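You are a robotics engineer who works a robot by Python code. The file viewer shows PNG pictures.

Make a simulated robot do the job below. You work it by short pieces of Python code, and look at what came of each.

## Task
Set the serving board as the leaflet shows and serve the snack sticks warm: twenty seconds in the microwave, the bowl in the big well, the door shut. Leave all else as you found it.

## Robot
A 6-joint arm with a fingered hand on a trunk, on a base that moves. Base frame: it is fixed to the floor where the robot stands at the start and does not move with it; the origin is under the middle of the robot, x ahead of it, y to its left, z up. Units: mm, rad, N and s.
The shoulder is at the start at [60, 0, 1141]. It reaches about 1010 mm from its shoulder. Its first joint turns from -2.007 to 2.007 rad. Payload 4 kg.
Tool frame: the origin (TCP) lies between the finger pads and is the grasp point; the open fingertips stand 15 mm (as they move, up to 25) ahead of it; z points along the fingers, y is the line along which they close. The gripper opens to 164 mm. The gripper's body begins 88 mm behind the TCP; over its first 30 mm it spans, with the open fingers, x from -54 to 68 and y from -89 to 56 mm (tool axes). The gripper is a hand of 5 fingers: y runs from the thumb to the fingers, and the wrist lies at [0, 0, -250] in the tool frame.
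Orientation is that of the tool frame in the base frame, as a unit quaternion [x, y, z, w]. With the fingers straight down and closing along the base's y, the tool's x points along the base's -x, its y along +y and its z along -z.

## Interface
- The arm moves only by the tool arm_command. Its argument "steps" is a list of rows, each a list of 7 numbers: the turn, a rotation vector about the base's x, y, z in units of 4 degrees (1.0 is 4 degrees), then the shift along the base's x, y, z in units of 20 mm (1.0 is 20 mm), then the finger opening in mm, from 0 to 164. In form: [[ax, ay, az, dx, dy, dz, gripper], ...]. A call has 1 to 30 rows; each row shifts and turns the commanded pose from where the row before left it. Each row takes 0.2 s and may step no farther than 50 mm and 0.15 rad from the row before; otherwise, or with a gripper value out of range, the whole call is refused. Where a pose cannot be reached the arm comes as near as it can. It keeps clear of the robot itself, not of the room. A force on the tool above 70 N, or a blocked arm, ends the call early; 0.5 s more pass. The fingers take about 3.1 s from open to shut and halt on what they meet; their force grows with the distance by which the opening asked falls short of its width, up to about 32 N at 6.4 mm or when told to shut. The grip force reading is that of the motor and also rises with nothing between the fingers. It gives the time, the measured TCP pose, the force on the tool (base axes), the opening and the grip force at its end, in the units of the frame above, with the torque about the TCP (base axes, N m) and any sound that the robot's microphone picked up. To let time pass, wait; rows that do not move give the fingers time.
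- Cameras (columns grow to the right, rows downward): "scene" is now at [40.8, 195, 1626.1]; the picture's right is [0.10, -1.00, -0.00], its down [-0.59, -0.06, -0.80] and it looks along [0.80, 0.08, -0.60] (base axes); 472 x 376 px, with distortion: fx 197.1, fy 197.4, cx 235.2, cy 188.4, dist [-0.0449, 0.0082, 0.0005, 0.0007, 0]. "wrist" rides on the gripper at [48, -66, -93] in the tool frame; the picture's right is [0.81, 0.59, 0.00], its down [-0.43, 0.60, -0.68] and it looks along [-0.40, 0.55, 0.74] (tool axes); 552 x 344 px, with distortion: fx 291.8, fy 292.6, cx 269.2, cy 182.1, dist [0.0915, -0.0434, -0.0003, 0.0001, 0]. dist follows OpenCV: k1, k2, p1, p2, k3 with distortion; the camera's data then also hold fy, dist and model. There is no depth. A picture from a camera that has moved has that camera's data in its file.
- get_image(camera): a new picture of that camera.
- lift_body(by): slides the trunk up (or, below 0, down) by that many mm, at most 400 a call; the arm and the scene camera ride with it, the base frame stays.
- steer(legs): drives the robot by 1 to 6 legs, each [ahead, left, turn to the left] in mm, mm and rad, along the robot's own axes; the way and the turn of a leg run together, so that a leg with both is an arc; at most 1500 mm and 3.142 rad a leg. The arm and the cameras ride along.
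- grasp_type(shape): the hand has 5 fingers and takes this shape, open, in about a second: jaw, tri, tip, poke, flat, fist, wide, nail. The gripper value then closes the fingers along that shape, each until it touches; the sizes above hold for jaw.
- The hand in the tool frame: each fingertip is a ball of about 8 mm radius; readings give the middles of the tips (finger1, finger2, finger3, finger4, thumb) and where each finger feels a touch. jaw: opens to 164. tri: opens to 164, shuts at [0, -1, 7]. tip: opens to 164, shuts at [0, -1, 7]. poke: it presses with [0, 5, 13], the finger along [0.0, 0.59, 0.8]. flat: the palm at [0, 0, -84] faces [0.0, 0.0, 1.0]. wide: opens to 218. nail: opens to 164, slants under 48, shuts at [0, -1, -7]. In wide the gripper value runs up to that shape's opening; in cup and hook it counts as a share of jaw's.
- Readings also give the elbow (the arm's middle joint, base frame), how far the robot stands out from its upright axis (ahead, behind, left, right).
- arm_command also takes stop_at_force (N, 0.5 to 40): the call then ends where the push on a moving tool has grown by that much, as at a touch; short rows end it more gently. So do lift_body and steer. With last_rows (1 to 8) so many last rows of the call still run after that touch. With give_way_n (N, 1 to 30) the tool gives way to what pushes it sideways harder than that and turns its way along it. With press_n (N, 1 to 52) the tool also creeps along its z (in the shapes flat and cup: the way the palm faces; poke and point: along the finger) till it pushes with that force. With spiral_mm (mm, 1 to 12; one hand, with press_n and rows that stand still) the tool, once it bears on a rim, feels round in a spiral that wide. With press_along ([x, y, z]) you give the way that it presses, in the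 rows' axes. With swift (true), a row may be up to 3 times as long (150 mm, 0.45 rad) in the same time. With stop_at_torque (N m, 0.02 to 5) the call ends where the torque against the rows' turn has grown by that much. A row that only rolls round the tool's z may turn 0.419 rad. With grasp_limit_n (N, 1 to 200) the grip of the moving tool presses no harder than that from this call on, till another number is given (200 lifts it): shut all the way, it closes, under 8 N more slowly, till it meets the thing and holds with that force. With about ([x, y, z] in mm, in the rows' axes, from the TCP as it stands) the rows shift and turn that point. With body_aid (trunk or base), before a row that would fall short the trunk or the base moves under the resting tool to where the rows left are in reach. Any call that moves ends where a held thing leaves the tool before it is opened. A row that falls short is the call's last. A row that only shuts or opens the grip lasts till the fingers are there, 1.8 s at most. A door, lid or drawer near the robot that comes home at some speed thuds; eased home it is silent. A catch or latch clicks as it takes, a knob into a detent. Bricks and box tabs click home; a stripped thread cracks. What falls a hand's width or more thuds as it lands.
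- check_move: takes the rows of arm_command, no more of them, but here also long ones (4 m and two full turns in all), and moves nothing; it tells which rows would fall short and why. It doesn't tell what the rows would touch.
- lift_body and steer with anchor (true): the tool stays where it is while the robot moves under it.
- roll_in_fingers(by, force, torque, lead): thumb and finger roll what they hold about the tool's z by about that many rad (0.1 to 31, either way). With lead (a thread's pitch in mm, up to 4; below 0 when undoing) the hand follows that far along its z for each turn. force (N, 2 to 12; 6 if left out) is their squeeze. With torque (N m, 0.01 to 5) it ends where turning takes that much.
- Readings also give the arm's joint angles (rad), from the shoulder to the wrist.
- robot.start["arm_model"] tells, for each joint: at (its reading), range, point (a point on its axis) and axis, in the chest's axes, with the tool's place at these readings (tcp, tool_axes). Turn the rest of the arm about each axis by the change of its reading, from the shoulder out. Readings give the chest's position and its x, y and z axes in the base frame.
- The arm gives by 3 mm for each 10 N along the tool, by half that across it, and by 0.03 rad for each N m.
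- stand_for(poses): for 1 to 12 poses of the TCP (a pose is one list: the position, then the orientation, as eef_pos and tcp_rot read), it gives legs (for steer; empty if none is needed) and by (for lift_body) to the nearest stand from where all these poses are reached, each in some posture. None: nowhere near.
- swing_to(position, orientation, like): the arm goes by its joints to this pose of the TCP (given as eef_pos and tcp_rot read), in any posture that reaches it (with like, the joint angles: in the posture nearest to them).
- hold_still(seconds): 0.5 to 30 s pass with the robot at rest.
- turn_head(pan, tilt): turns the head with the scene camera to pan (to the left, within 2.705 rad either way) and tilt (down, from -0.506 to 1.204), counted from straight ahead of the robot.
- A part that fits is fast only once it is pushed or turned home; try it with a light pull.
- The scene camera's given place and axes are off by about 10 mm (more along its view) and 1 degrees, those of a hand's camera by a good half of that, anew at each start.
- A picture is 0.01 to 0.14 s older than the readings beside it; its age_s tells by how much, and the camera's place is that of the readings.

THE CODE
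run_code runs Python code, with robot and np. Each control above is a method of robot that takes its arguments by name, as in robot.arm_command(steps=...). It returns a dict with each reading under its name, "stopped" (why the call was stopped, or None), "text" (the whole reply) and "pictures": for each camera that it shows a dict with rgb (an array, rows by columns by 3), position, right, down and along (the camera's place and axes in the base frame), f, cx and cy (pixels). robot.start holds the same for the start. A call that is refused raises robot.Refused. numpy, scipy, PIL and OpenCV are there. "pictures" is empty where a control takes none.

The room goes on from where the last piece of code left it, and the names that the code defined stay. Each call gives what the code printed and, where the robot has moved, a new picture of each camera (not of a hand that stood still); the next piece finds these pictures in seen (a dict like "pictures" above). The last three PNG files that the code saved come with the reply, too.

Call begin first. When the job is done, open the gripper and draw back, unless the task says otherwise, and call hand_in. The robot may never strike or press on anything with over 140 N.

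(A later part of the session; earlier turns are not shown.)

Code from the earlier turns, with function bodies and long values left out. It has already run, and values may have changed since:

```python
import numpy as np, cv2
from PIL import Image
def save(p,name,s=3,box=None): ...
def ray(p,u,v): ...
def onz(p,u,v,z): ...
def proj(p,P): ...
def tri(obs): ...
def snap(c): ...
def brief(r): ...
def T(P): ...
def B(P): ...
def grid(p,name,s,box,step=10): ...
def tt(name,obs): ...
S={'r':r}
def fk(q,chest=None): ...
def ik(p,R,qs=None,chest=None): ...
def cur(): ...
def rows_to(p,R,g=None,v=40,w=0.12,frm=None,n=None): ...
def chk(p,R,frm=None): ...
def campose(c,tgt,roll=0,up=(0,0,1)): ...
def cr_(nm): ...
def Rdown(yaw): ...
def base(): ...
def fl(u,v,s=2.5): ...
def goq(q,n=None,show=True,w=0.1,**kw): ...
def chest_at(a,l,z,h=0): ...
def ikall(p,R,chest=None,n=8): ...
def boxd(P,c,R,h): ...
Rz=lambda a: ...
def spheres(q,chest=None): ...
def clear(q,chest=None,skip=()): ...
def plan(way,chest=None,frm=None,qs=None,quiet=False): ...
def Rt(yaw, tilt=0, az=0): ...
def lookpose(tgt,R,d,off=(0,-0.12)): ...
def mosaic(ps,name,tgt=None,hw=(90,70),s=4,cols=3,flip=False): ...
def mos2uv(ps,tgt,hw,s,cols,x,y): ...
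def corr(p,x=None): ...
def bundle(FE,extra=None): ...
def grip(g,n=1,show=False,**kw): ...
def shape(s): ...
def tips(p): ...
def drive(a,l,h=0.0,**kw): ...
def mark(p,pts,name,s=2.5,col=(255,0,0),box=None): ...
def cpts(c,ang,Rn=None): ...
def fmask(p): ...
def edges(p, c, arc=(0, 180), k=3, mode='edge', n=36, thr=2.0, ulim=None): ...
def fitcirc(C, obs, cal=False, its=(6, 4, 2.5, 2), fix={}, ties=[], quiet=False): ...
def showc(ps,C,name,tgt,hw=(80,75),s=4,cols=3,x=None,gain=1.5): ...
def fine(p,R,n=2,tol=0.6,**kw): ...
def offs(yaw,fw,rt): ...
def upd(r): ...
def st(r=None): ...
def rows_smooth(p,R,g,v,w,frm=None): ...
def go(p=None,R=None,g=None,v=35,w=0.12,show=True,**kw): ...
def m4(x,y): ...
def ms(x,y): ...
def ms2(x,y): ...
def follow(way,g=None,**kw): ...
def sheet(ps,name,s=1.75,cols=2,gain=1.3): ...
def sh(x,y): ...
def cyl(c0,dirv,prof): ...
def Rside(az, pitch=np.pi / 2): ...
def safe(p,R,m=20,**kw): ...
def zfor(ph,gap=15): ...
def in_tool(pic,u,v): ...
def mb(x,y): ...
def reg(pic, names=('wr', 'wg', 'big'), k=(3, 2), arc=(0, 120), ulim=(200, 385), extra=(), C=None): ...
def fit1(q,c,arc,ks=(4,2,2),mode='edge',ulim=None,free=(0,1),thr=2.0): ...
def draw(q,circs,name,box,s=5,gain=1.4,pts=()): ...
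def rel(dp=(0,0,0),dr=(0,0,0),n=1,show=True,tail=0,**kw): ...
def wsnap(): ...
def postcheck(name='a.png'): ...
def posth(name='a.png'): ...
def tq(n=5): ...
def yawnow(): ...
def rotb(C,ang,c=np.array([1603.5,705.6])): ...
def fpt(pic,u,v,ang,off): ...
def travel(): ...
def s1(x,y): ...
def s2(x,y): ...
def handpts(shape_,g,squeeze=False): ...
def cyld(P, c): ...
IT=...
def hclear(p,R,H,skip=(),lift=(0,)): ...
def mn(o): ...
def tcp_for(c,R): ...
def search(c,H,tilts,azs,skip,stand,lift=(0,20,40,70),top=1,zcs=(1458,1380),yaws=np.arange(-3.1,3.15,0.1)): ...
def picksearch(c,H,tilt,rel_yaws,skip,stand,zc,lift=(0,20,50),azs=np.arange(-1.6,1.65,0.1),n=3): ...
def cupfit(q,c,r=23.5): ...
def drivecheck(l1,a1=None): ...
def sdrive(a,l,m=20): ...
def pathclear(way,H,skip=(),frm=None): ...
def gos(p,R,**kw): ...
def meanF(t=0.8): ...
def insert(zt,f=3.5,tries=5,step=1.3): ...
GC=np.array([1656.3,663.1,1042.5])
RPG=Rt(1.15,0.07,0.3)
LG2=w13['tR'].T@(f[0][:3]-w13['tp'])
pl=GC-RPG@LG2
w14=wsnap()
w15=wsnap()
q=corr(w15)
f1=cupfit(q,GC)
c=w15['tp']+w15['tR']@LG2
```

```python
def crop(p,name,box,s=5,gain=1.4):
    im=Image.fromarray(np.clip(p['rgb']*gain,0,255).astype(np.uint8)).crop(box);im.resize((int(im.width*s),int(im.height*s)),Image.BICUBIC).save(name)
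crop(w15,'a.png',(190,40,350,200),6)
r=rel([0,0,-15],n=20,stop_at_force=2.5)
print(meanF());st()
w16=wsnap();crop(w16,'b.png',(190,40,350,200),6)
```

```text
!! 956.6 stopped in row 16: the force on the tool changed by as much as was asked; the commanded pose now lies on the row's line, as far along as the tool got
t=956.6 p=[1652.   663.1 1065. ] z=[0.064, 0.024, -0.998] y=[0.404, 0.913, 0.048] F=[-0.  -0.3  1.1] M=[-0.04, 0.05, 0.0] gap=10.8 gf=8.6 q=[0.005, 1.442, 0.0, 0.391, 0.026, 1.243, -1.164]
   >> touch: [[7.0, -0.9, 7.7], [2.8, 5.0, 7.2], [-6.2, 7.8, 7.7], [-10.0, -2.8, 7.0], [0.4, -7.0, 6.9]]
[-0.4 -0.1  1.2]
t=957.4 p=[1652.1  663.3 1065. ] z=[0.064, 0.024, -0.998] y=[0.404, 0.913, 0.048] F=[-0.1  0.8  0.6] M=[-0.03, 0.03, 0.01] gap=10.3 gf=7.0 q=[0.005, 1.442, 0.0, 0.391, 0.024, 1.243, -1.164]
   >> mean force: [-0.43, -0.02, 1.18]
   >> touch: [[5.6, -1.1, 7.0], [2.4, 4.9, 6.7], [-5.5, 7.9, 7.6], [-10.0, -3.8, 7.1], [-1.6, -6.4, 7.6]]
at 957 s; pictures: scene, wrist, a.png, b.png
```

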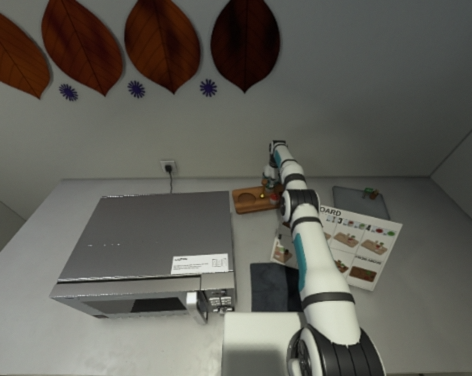

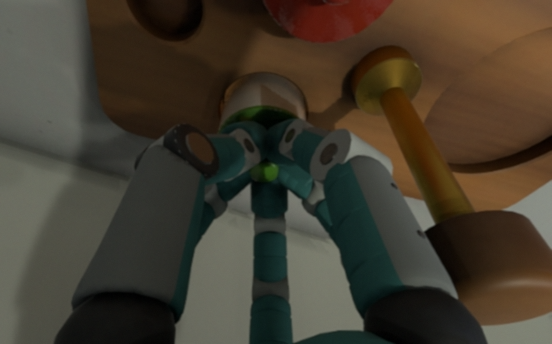

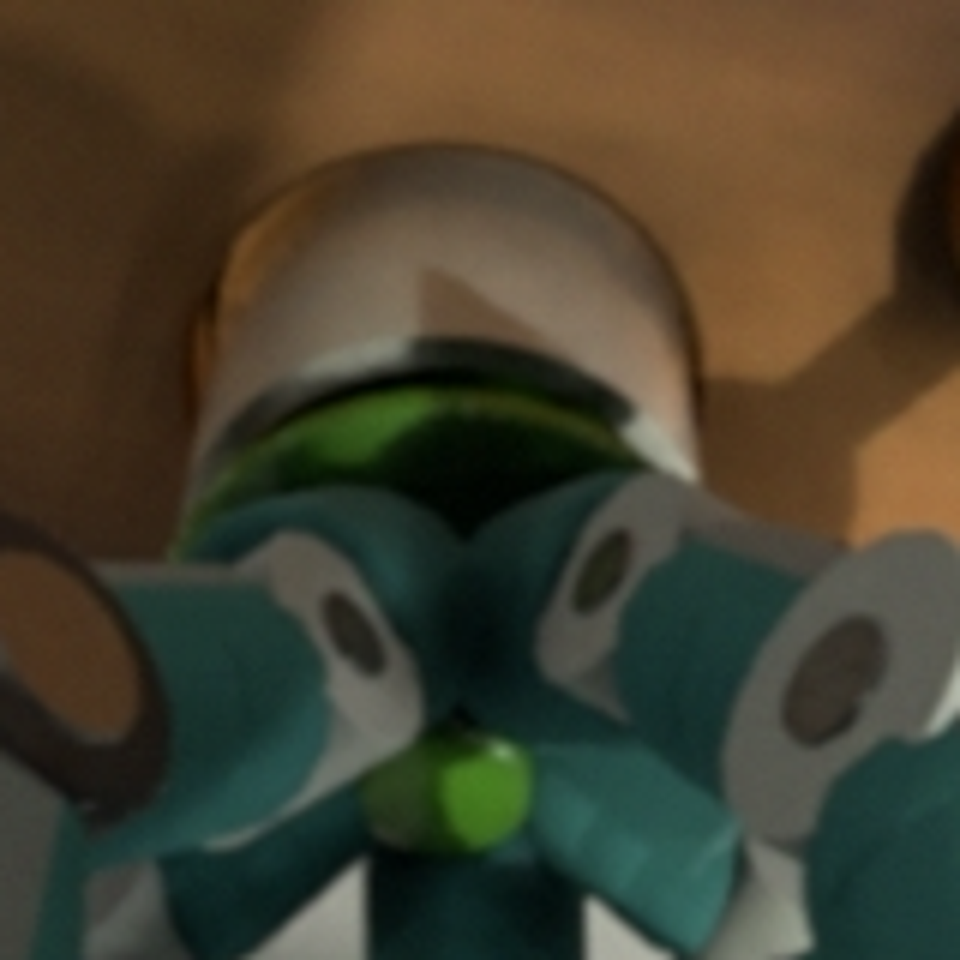

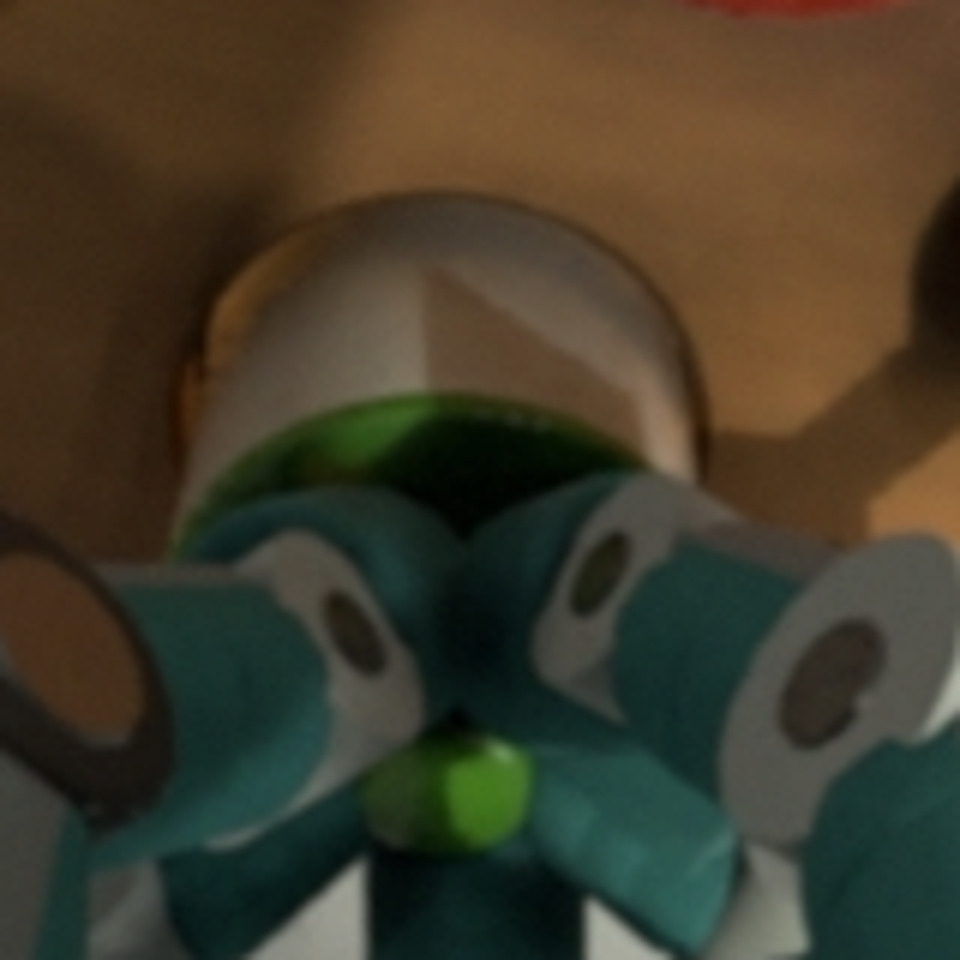

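```python
r=rel([0,0,-4],n=8,stop_at_force=4)
rel([0,0,0.7],show=False)
grip(0,1,grasp_limit_n=4);grip(22,2,show=True)
p,R=cur()
gos(p+[0,0,30],R,v=8,stop_at_force=4)
gos(p+[0,0,75],R,v=10,stop_at_force=4);st()
w17=wsnap();q=corr(w17)
draw(q,[[*GC[:2],1042.5,25.7],[*GC[:2],1060,7.6]],'b.png',(190,20,350,180),s=6)
IT.pop('gl');IT['gc']=[[*GC[:2],1001,1047,26],[*GC[:2],1001,1061,8]]
HOLE=np.array([1661.5,723.3,1014])
for w in (w14,w15,w17):
    print(fit1(corr(w),[*HOLE,3.3],(0,360),ks=(4,2,2),thr=5,free=(0,1,3)))
```

```text
!! 959.5 stopped in row 8: the force on the tool changed by as much as was asked; the commanded pose now lies on the row's line, as far along as the tool got
t=959.5 p=[1653.4  663.6 1065.9] z=[0.064, 0.024, -0.998] y=[0.404, 0.913, 0.048] F=[0.1 0.3 1. ] M=[-0.03, 0.0, -0.01] gap=9.5 gf=10.0 q=[0.005, 1.454, 0.0, 0.368, 0.024, 1.255, -1.162]
   >> touch: [[4.5, -0.9, 6.3], [3.6, 4.6, 7.6], [-6.1, 7.9, 5.7], [-9.8, -2.4, 7.2], [-1.3, -7.3, 7.4]]
t=962.7 p=[1653.7  663.5 1065.6] z=[0.064, 0.024, -0.998] y=[0.404, 0.913, 0.048] F=[0.3 0.2 0.3] M=[-0.02, -0.01, 0.02] gap=21.9 gf=0.1 q=[0.005, 1.452, 0.0, 0.372, 0.026, 1.251, -1.164]
   >> mean force: [-0.07, 0.18, 0.87]
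t=966.6 p=[1651.9  663.  1138.4] z=[0.063, 0.022, -0.998] y=[0.406, 0.913, 0.046] F=[-0.1 -1.   0.8] M=[0.03, -0.0, 0.0] gap=21.8 gf=0.0 q=[0.005, 1.3, 0.0, 0.473, 0.026, 1.302, -1.162]
(array([1658.7,  720.3, 1014. ,    3.5]), 0.31, 72)
(array([1663.5,  720.6, 1014. ,    5.6]), 0.58, 56)
(array([1660. ,  721.3, 1014. ,    3.5]), 0.17, 72)
at 967 s; pictures: scene, wrist, b.png
```

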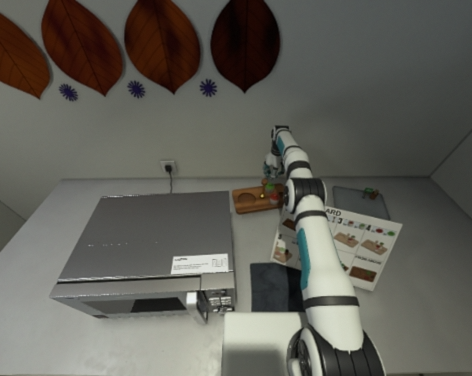

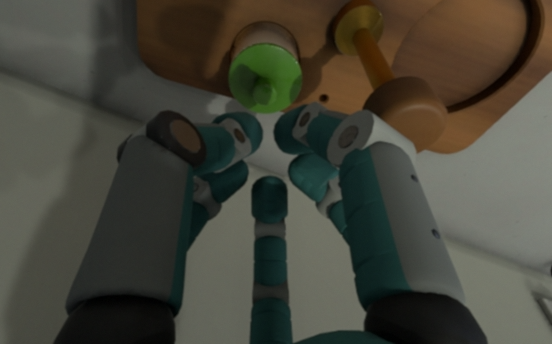

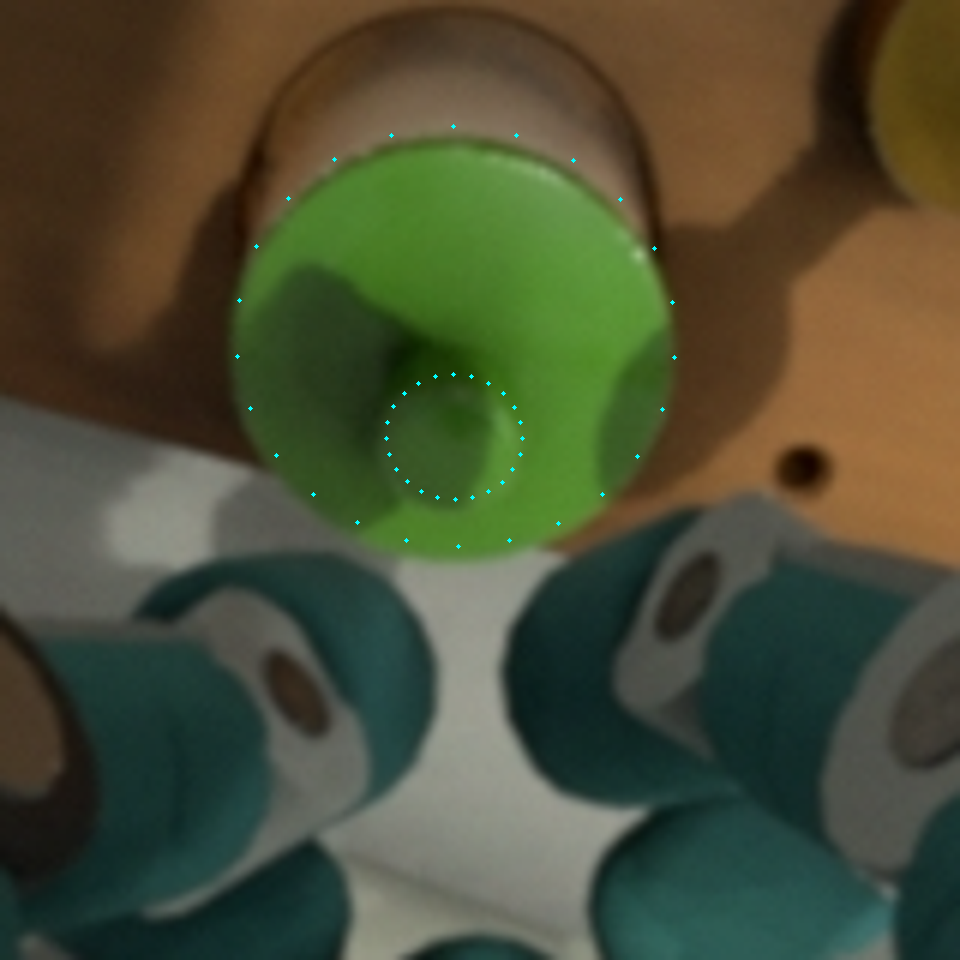

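```python
HOLE=np.array([1659.5,721.2,1014])
H=handpts('jaw',42)
SW=np.array([1627.5,594.3])
print('place');search([*SW,1035],H,(0,0.05),(0,),('hold',),(822,660),top=4,zcs=(1377,1340))
print('pick');search([1618.8,70.3,1026],H,(0,0.05),(0,),('hold','tray'),(822,150),top=4,zcs=(1377,1340))
```

```text
place
0 0 [(12.5, 2.4, 'board', 0), (12.1, -0.1, 'rc', 0), (11.7, -1.4, 'gc', 4), (11.6, -2.6, 'rc', 3)] [(0, 0.47, 1.24, 52), (0, 0.53, 1.26, 47)]
0.05 0 [(11.1, 2.4, 'board', 1), (11.0, -0.1, 'rc', 0), (11.0, -1.4, 'rc', 3), (10.5, 1.1, 'rc', 0)] [(0, 0.66, 1.1, 69), (0, 0.69, 1.13, 62)]
pick
0 0 [(6.3, 2.9, 'flag', 2), (6.1, 0.4, 'flag', 1), (5.7, -2.1, 'flag', 4), (5.5, -0.9, 'flag', 4)] [(1, 0.57, 1.18, 116), (1, 0.62, 1.2, 109)]
0.05 0 [(6.3, 2.9, 'flag', 2), (6.1, 0.4, 'flag', 1), (5.7, -2.1, 'flag', 4), (5.4, -0.9, 'flag', 4)] [(2, 0.72, 1.05, 138), (2, 0.76, 1.09, 128)]
at 967 s; pictures: none, as the robot has not moved
```

```python
safe([1625,600,1160],Rt(1.1,0.03,0),v=12,m=0,stop_at_force=4)
grip(60,1)
w18=wsnap();q=corr(w18)
f=fit1(q,[*SW,1014,17.2],(0,360),ks=(4,2,2),thr=3,free=(0,1,3));print(f)
draw(q,[f[0]],'b.png',(190,0,390,160),s=6)
```

```text
t=970.6 p=[1626.8  599.1 1160.6] z=[0.037, 0.005, -0.999] y=[0.445, 0.895, 0.021] F=[-0.3 -1.1 -0.1] M=[0.02, 0.01, 0.02] gap=21.8 gf=0.0 q=[0.086, 1.154, 0.0, 0.691, 0.009, 1.257, -1.194]
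(array([1626.2,  593.6, 1014. ,   17.2]), 0.2, 72)
at 972 s; pictures: scene, wrist, b.png
```

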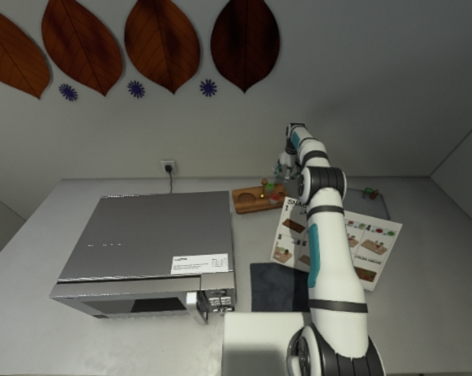

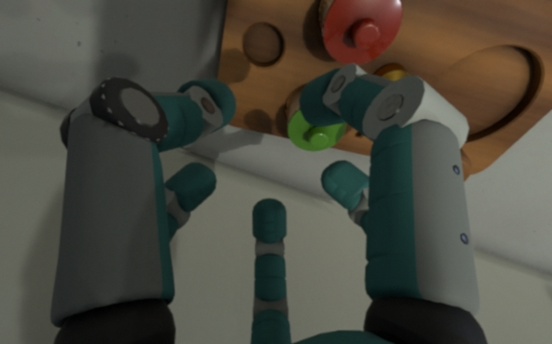

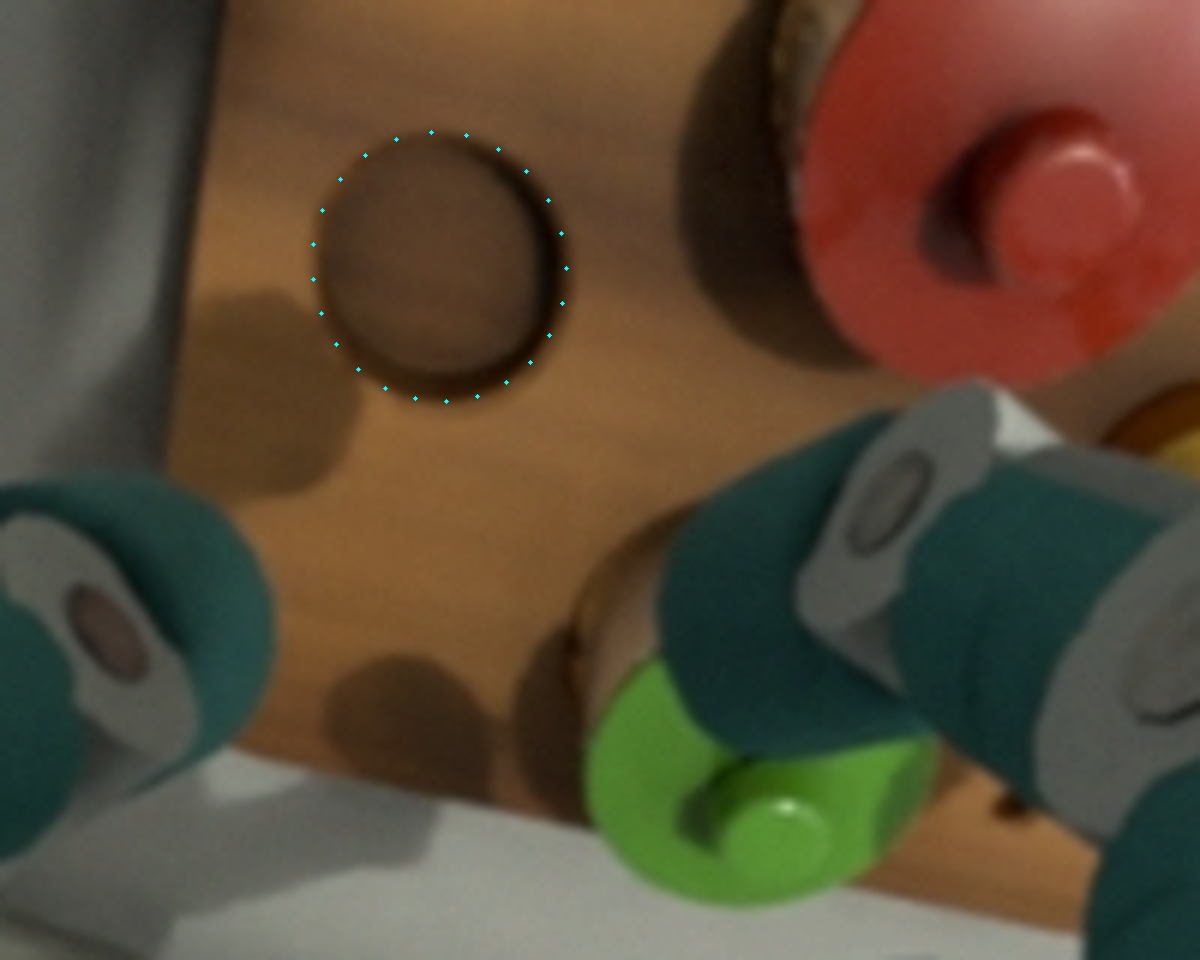

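```python
SW=np.array([1626.8,594.0])
safe([1560,570,1165],Rt(0.4),v=15,m=10,show=False)
sdrive(804,150);sdrive(816,110)
print(T(S['r']['chest position']))
grip(70,1)
safe([1618.8,70.3,1125],Rt(0.4),v=12)
w19=wsnap();q=corr(w19)
draw(q,[[1618.8,70.3,1037,15.5],[1618.8,70.3,992,15.5]],'b.png',(190,20,430,220),s=5,pts=[(1616,98.8,1066),(1626,138.8,1066),(1620.3,118.4,1000)])
```

```text
base (array([807.4, 147.6]), 0.006) None 3.4
base (array([813.3, 108.6]), -0.005) None 1.4
[ 818.4  110.5 1377.8]
t=982.3 p=[1619.5   70.7 1125.3] z=[0.0, -0.004, -1.0] y=[0.922, 0.387, -0.002] F=[ 1.  -0.2  1. ] M=[-0.03, -0.01, -0.01] gap=69.9 gf=0.0 q=[0.051, 1.22, 0.0, 0.658, -0.003, 1.262, -0.45]
at 982 s; pictures: scene, wrist, b.png
```

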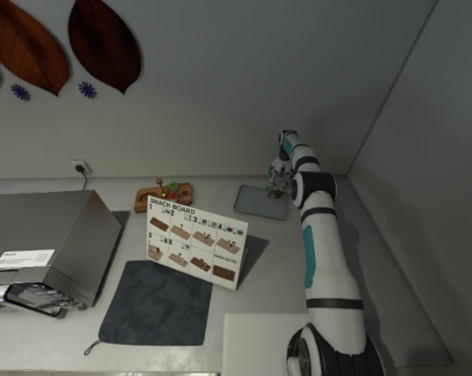

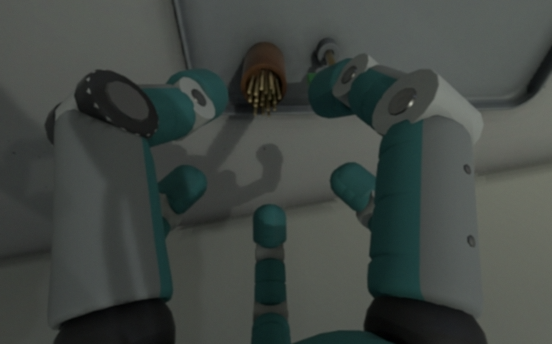

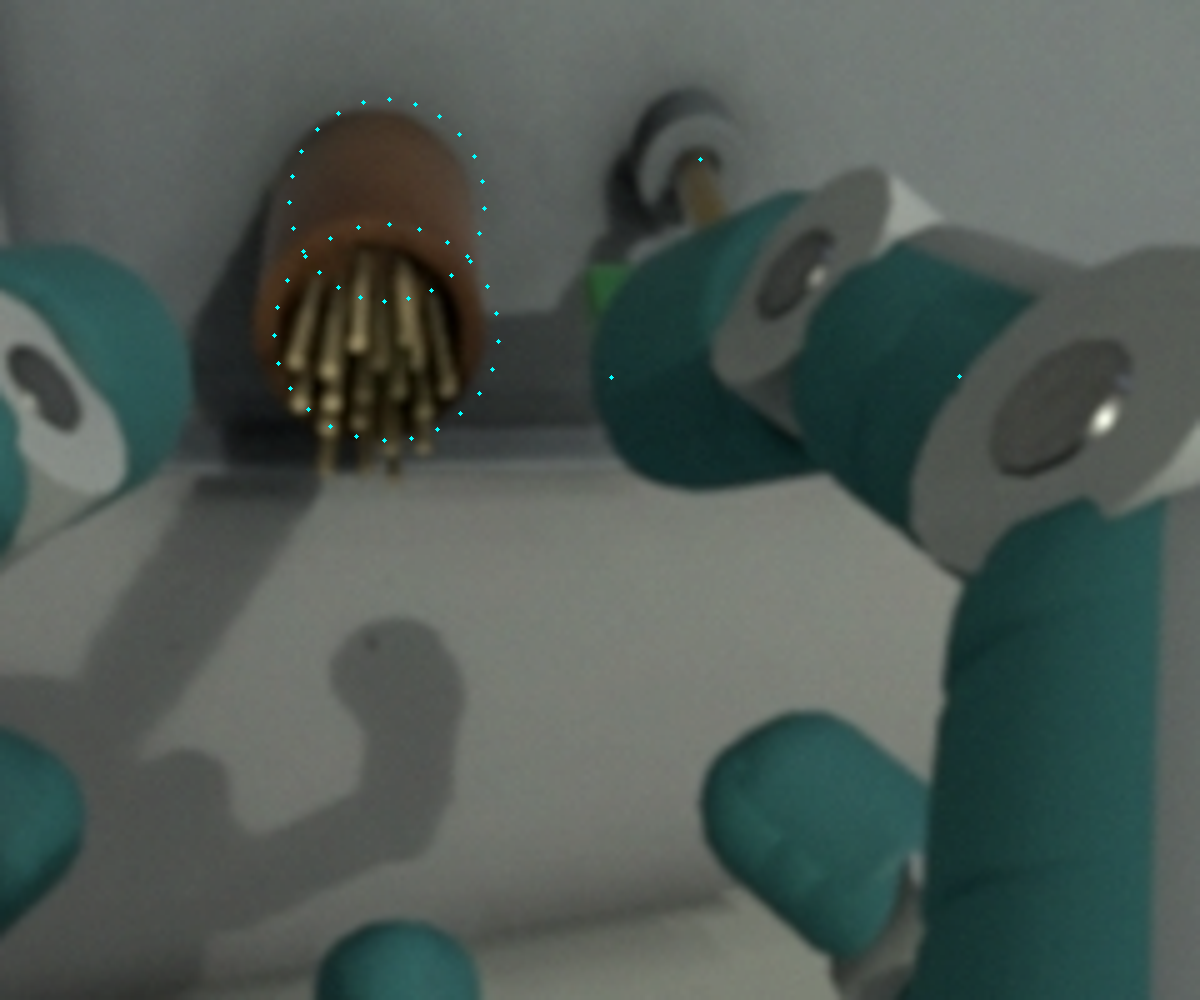

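```python
ps=[w19]
for p_,y_ in (([1615,105,1135],0.63),([1600,100,1110],0.63),([1625,100,1135],1.7),([1620,95,1135],-0.6)):
    safe(p_,Rt(y_),v=12,show=False,m=12);ps.append(wsnap())
PS=ps
showc(ps,{'r':[1618.3,68.2,1037,15.5],'b':[1618.3,68.2,992,14.5],'s':[1620.3,118.4,1000,8.5],'e1':[1616,98.8,1066,0.1],'e2':[1626,138.8,1066,0.1],'e3':[1616,98.8,1041,0.1],'e4':[1626,138.8,1041,0.1]},'a.png',[1620,100,1035],hw=(80,70),s=4,cols=3,gain=1.9)
```

```text
at 993 s; pictures: scene, wrist, a.png
```

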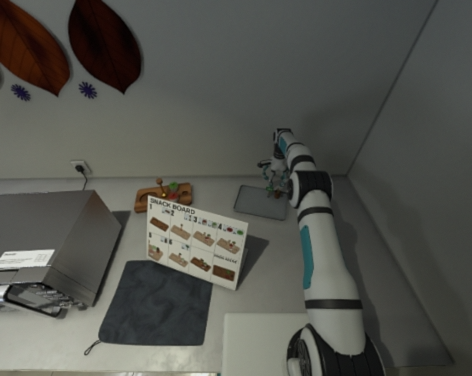

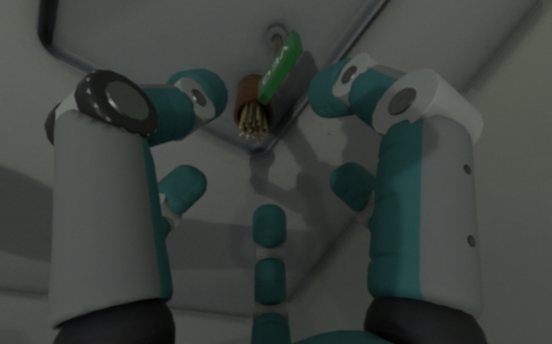

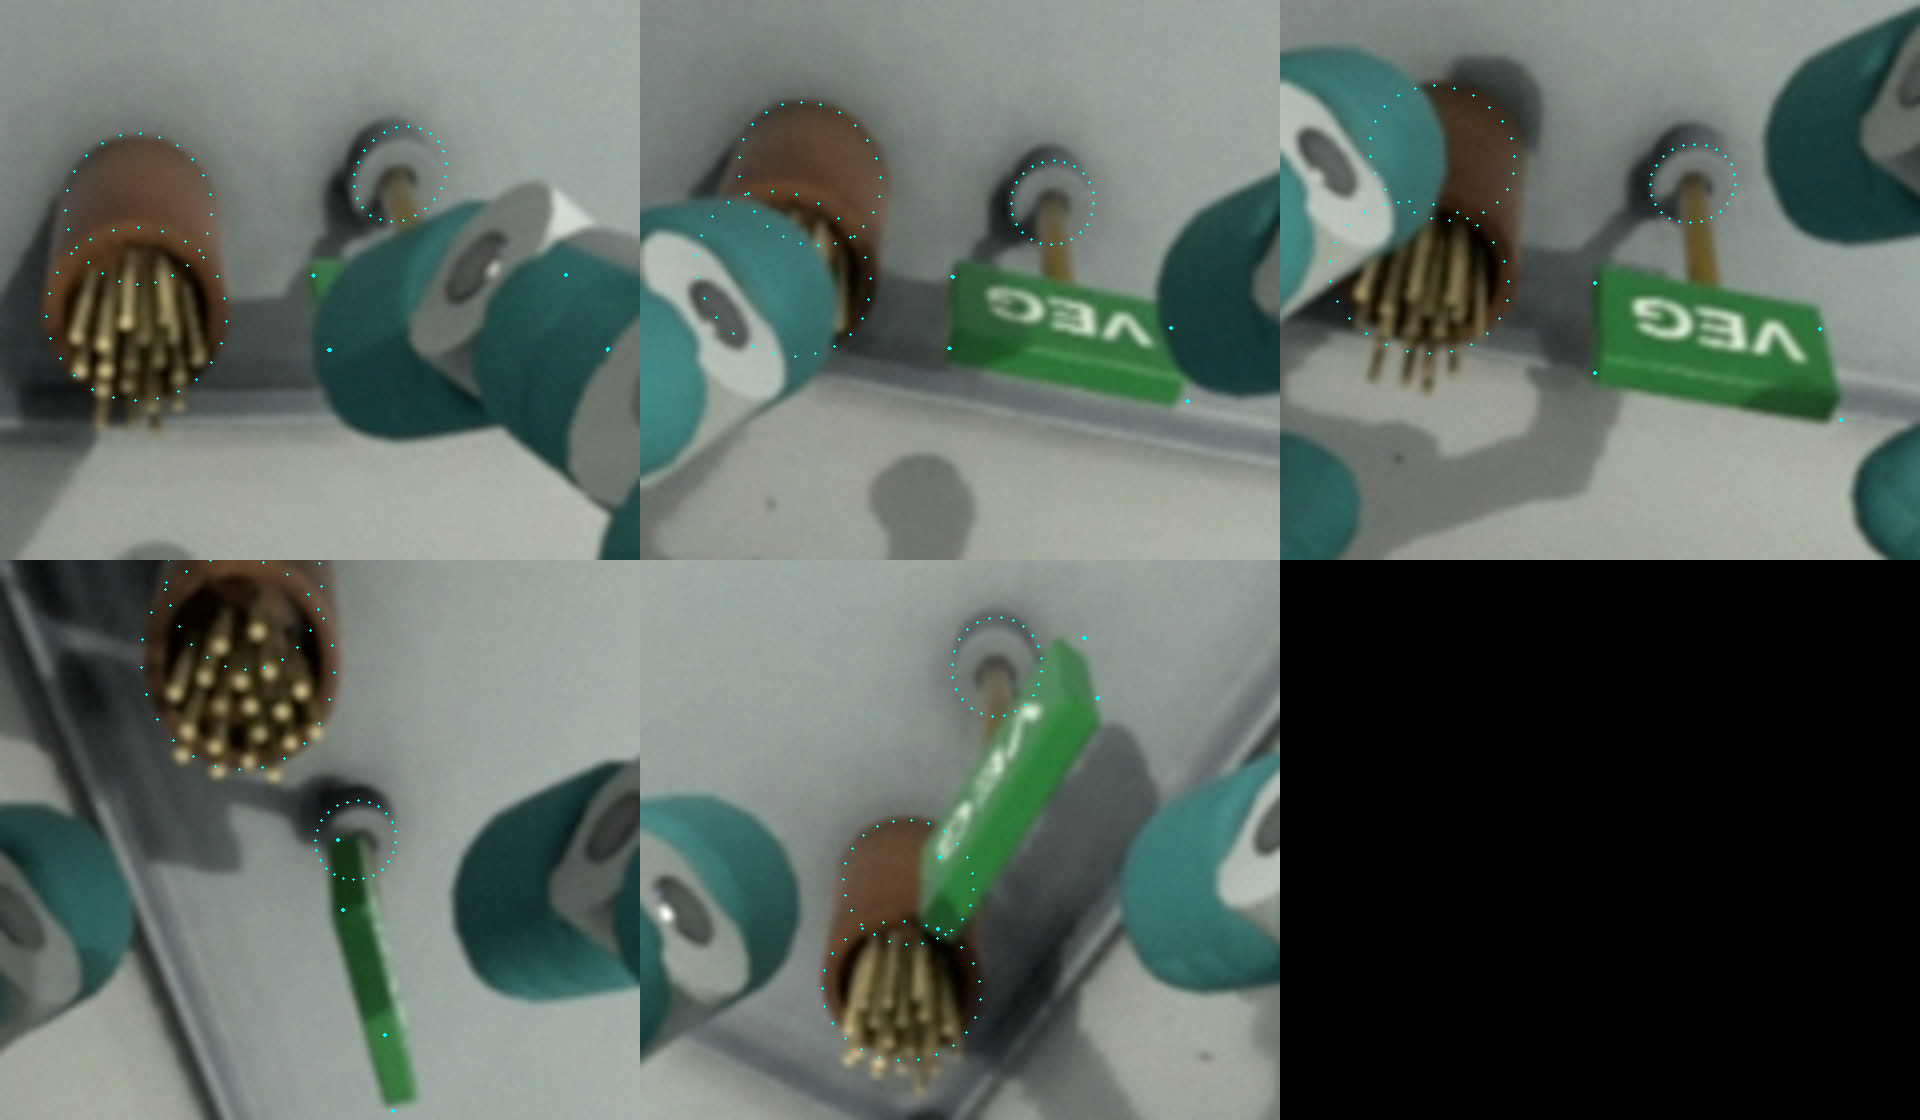

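```python
HC=np.array([1618.3,68.4])
IT['flag']=[[*(np.array([1615.7,101.3])+(np.array([1624.2,135.7])-np.array([1615.7,101.3]))*t),1040,1067,3.8] for t in np.linspace(0,1,9)]+[[1620,118.3,992,1040,3],[1620,118.3,992,1001,9]]
IT['hold']=[[*HC,992,1058,16]]
H=handpts('jaw',44)
search([*HC,1027],H,(0,),(0,),('hold','tray'),(818,110),top=4,zcs=(1377,),yaws=np.arange(-1,1.8,0.03))
RH=Rt(0.41)
safe([*HC,1125],RH,v=12,show=False,m=12)
grip(44,2,grasp_limit_n=4)
gos([*HC,1085],RH,v=8,stop_at_force=2);st()
w20=wsnap();q=corr(w20);print(w20['tp'])
draw(q,[[*HC,1037,15.8],[*HC,992,14.7]],'b.png',(190,40,400,220),s=5,gain=1.9,pts=[(1615.3,99.5,1066),(1624.5,137.5,1066),(1620.3,118.4,1000)])
```

```text
0 0 [(7.6, 1.64, 'flag', 1), (7.5, 0.38, 'flag', 0), (7.5, -0.85, 'flag', 0), (-11.6, 1.01, 'flag', 1)] [(0, 0.57, 1.18, 132)]
t=999.4 p=[1618.9   69.9 1082.7] z=[-0.002, 0.001, -1.0] y=[0.919, 0.395, -0.001] F=[ 0.6  0.5 -0.7] M=[-0.0, 0.01, 0.0] gap=43.1 gf=0.0 q=[0.056, 1.276, 0.0, 0.661, 0.002, 1.204, -0.466]
[1619.3   69.3 1082.7]
at 999 s; pictures: scene, wrist, b.png
```

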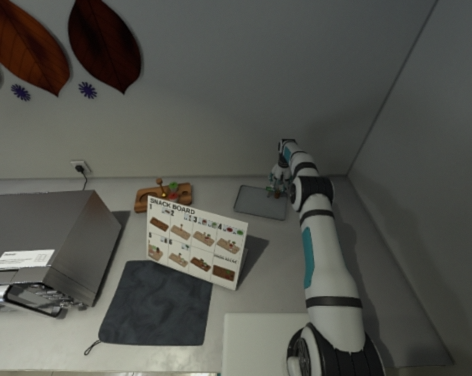

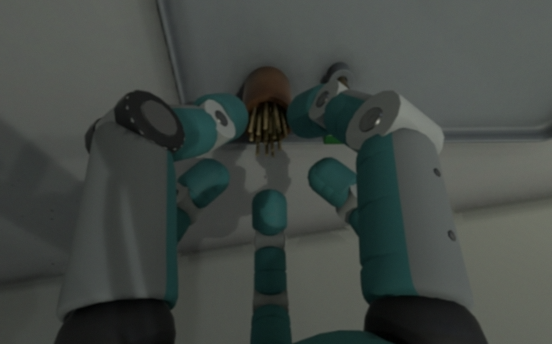

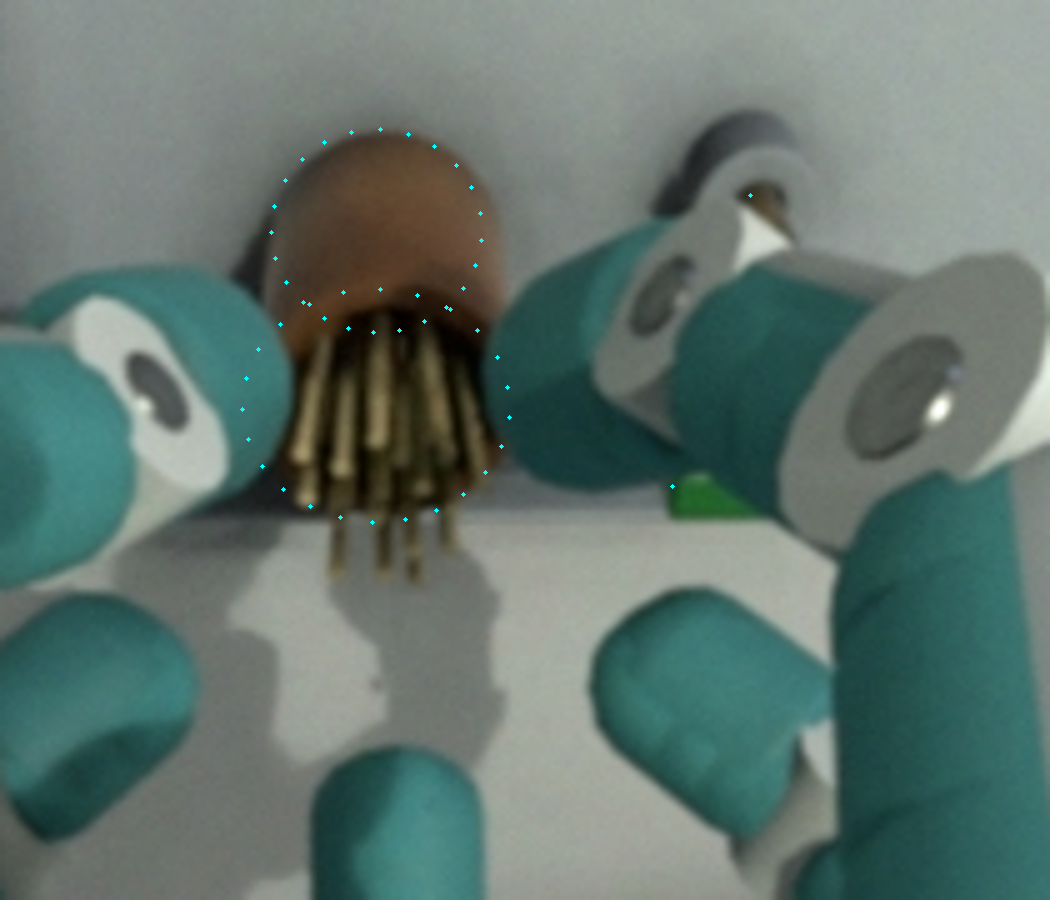

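```python
RH=Rt(0.39)
gos([*HC,1060],RH,v=5,stop_at_force=1.5)
gos([*HC,1034],RH,v=5,stop_at_force=1.5);st()
w21=wsnap();crop(w21,'a.png',(150,40,450,260),4,1.9)
grip(0,3,show=True,grasp_limit_n=4)
grip(0,2,show=True,grasp_limit_n=10)
w22=wsnap();print(w22['tp'])
rel([0,0,20],n=8,stop_at_force=4)
w23=wsnap();crop(w23,'b.png',(150,40,450,260),4,1.9)
```

```text
t=1002.4 p=[1617.    69.8 1037.1] z=[0.004, -0.002, -1.0] y=[0.925, 0.381, 0.003] F=[-0.6  0.1 -0.1] M=[0.03, -0.02, 0.02] gap=43.1 gf=0.0 q=[0.052, 1.351, 0.0, 0.634, 0.0, 1.15, -0.447]
t=1003.8 p=[1616.6   69.5 1036.9] z=[0.004, -0.002, -1.0] y=[0.925, 0.381, 0.003] F=[ 0.9  0.2 -0.3] M=[-0.0, -0.05, 0.01] gap=24.8 gf=2.9 q=[0.054, 1.349, 0.0, 0.637, 0.0, 1.147, -0.447]
   >> mean force: [0.01, 0.02, 0.49]
   >> touch: [[13.9, -5.6, 6.7], [8.9, 13.4, 6.2], [-9.7, 14.3, 8.0], [-16.3, -4.1, 7.1], [-0.9, -14.4, 6.7]]
t=1004.5 p=[1616.7   69.6 1036.7] z=[0.004, -0.002, -1.0] y=[0.925, 0.381, 0.003] F=[-0.2  0.4  0.8] M=[-0.04, -0.01, 0.01] gap=24.8 gf=7.6 q=[0.054, 1.349, 0.0, 0.637, 0.0, 1.147, -0.447]
   >> mean force: [0.08, -0.24, 0.52]
   >> touch: [[14.6, -4.9, 7.6], [9.1, 12.7, 5.9], [-10.6, 13.7, 7.1], [-15.9, -4.0, 6.4], [-1.3, -14.7, 7.8]]
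[1617.7   69.8 1036.6]
t=1006.4 p=[1619.6   68.6 1054.9] z=[0.004, -0.002, -1.0] y=[0.925, 0.381, 0.003] F=[ 0.3  0.4 -0.4] M=[-0.02, 0.02, -0.03] gap=24.8 gf=7.1 q=[0.054, 1.321, 0.0, 0.642, 0.0, 1.171, -0.447]
   >> touch: [[14.2, -5.0, 7.0], [9.1, 13.1, 6.4], [-9.9, 13.6, 7.1], [-15.5, -4.2, 6.5], [-0.7, -15.5, 7.1]]
at 1006 s; pictures: scene, wrist, a.png, b.png
```

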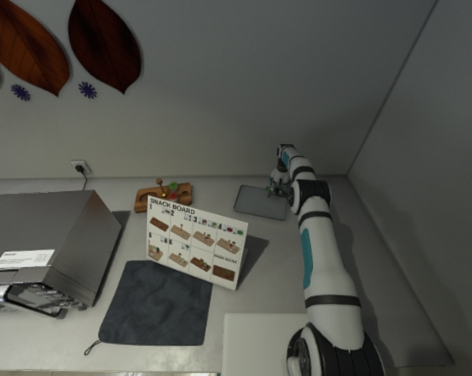

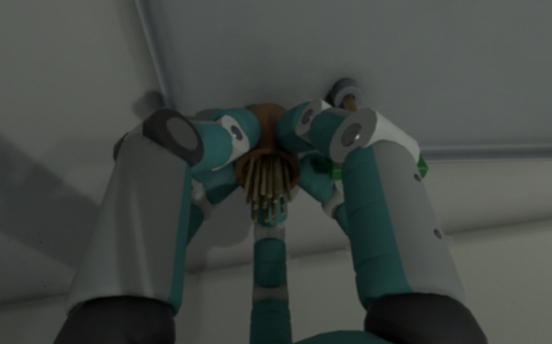

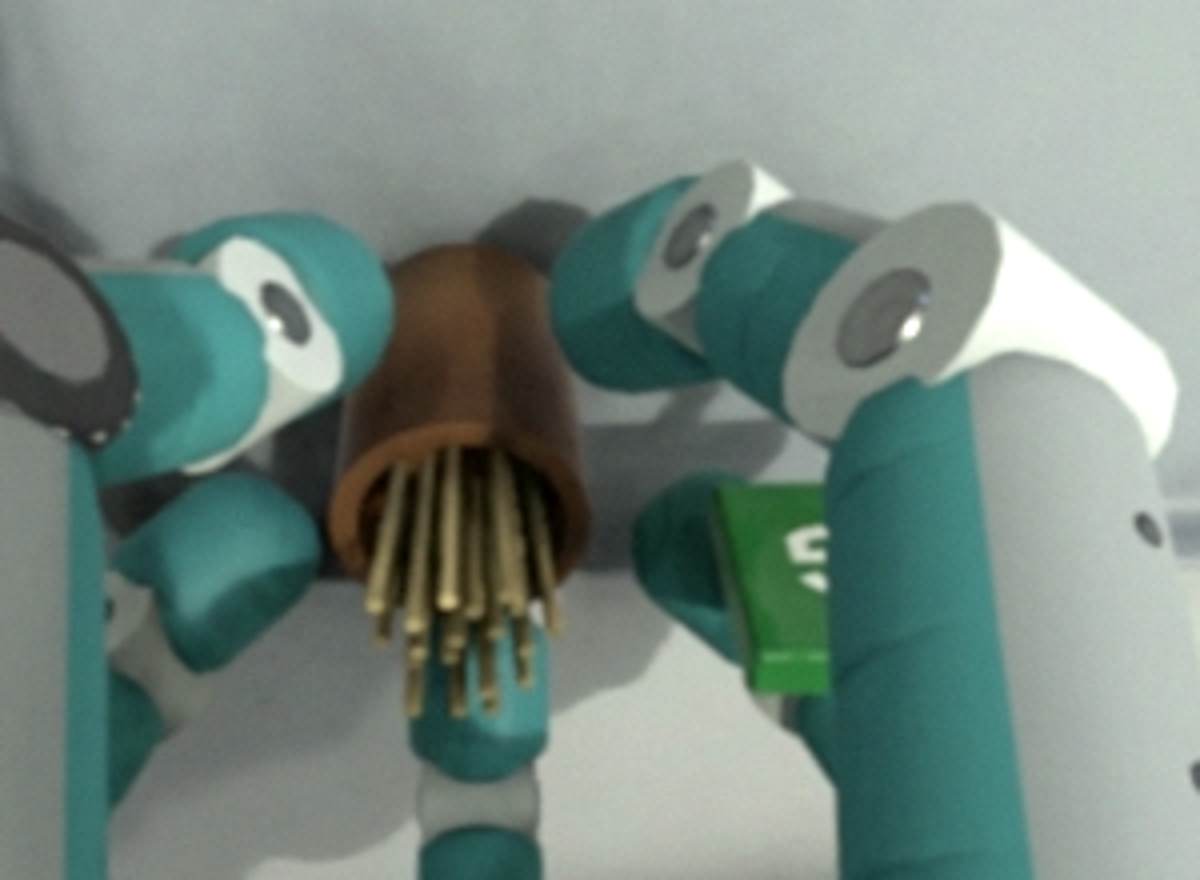

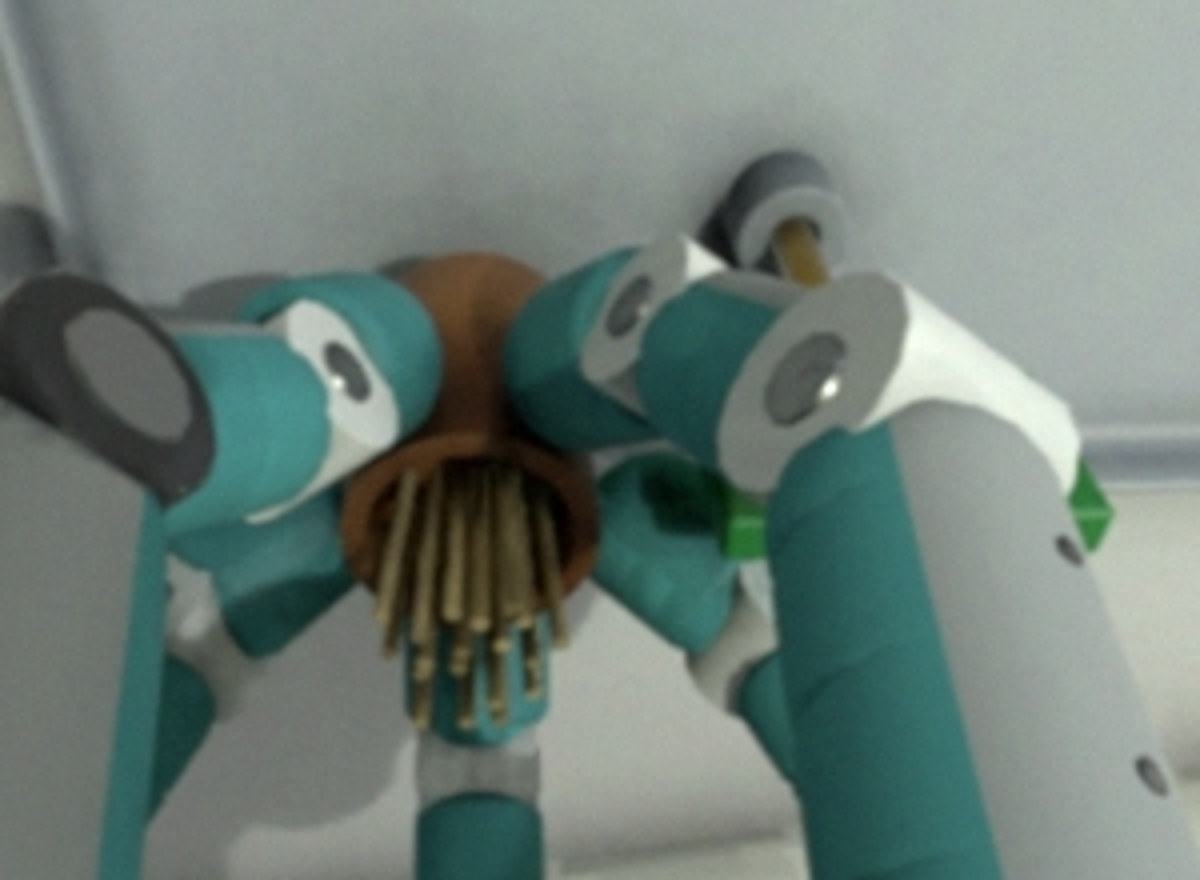

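```python
p,R=cur()
gos([p[0]-1,p[1]-3,1095],RH,v=6,stop_at_force=3)
gos([1600,50,1130],RH,v=8)
safe([1555,10,1130],RH,v=10,show=False)
w=wsnap();crop(w,'a.png',(150,20,450,240),4,1.9)
sdrive(806,600);sdrive(816,640);st()
IT.pop('hold')
H=handpts('jaw',44)
for y_ in (-0.1,1.1):
    way=[([1600,560,1115],Rt(y_)),([*SW,1105],Rt(y_)),([*SW,1045],Rt(y_))]
    print(pathclear(way,H));plan(way)
```

```text
base (array([805.3, 614.1]), 0.015) None 2.9
base (array([817. , 634.4]), -0.003) None 1.3
t=1017.0 p=[1553.5  534.1 1129.7] z=[0.003, -0.004, -1.0] y=[0.924, 0.384, 0.001] F=[0.4 0.7 0.4] M=[-0.03, 0.0, -0.03] gap=25.7 gf=6.5 q=[0.145, 0.967, 0.0, 1.117, -0.003, 1.052, -0.538]
   >> touch: [[14.4, -5.6, 7.2], [9.3, 12.2, 6.3], [-10.7, 13.7, 6.7], [-16.0, -4.0, 6.5], [-0.7, -15.2, 6.8]]
{'post': (27.9, 0), 'board': (16.0, 0), 'gc': (14.4, 0), 'rc': (12.0, 0)}
plan err 0.0 [0.05, 1.44, 0.0, 0.44, 0.0, 1.26, 0.05] {'leaf': (52, 'fore'), 'wall': (103, 'palm'), 'table': (40, 'f3'), 'post': (25, 'cam')}
{'post': (28.0, 1), 'board': (16.0, 0), 'gc': (12.4, 1), 'rc': (12.1, 0)}
plan err 0.0 [0.05, 1.44, 0.0, 0.44, 0.0, 1.26, -1.15] {'leaf': (52, 'fore'), 'wall': (103, 'palm'), 'table': (40, 'f3'), 'post': (38, 'f1')}
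at 1017 s; pictures: scene, wrist, a.png
```

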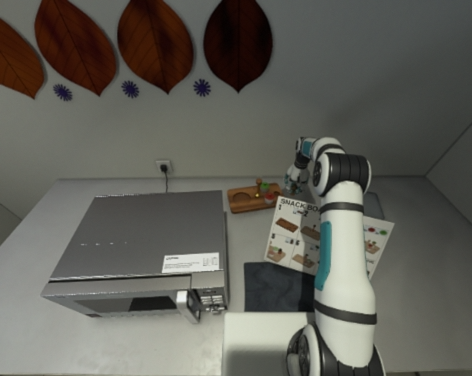

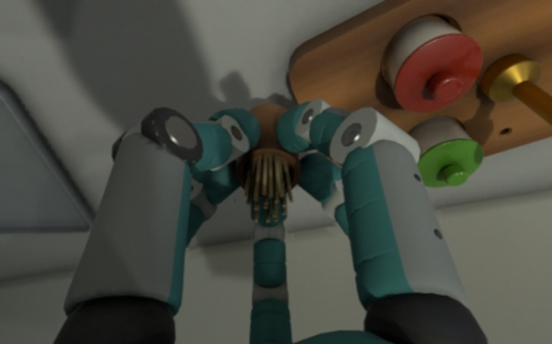

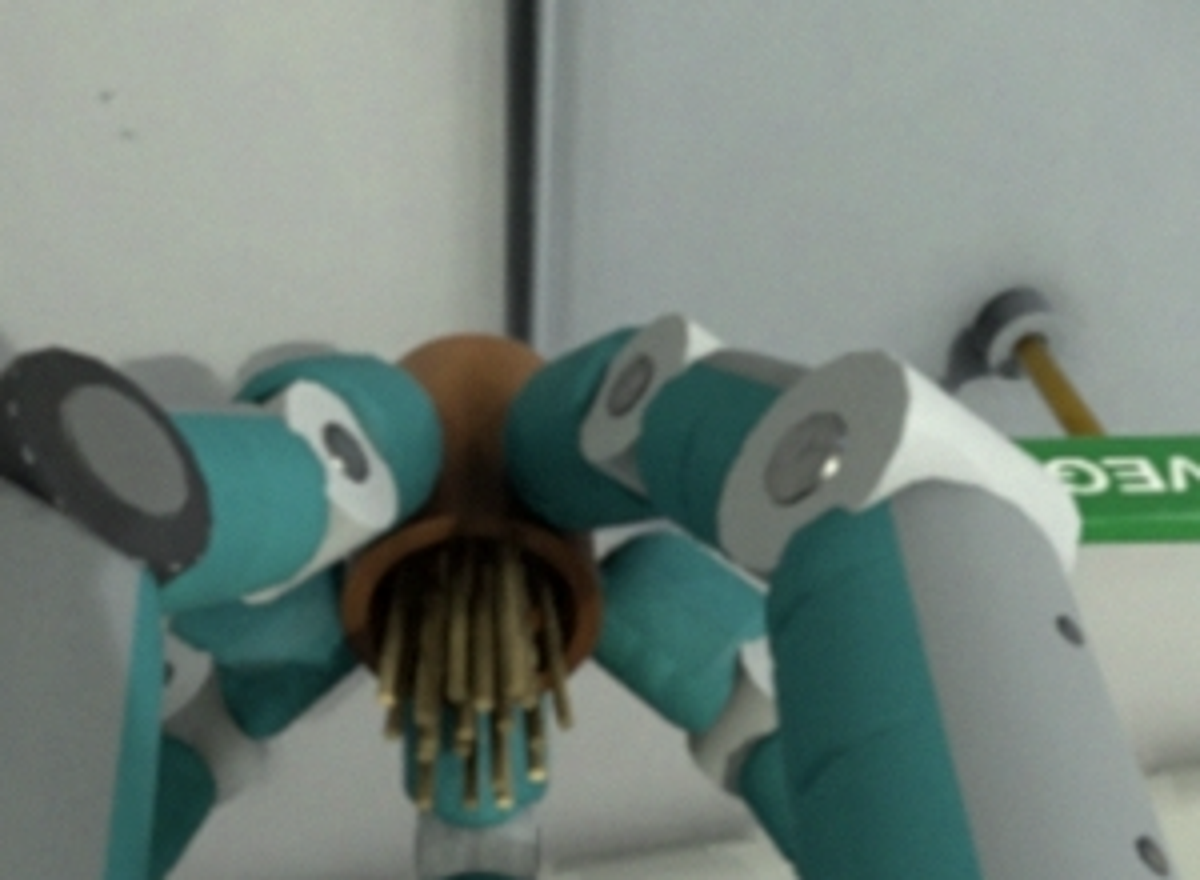

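```python
RH=Rt(1.1)
gos([1595,555,1120],RH,v=10,w=0.06)
gos([*SW,1110],RH,v=8,stop_at_force=3)
w24=wsnap();q=corr(w24)
f=fit1(q,[*SW,1014,17.2],(0,360),ks=(4,2,2),thr=3,ulim=(235,300));print(w24['tp'],f)
gos([*SW,1072],RH,v=6,stop_at_force=3);st()
w25=wsnap();q=corr(w25)
c=w25['tp']+w25['tR']@[0,0,44.6];r_=w25['tp']+w25['tR']@[0,0,-0.4]
draw(q,[[*SW,1014,17.2],[*c,14.7],[*r_,15.8]],'b.png',(200,60,340,220),s=7,gain=1.5)
draw(corr(w24),[f[0]],'a.png',(200,20,340,160),s=6,gain=1.5)
```

```text
[1627.   594.  1108.6] (array([1625.2,  593.6, 1014. ,   17.2]), 0.42, 72)
t=1024.7 p=[1625.7  594.4 1073.2] z=[0.001, -0.008, -1.0] y=[0.455, 0.89, -0.007] F=[-0.8  0.2 -0.4] M=[0.0, -0.01, 0.0] gap=25.5 gf=7.4 q=[0.051, 1.351, 0.0, 0.541, -0.003, 1.246, -1.15]
   >> touch: [[14.1, -4.6, 6.5], [8.9, 12.9, 7.1], [-9.7, 14.2, 7.2], [-15.9, -3.5, 7.2], [-1.4, -14.4, 6.8]]
at 1025 s; pictures: scene, wrist, b.png, a.png
```

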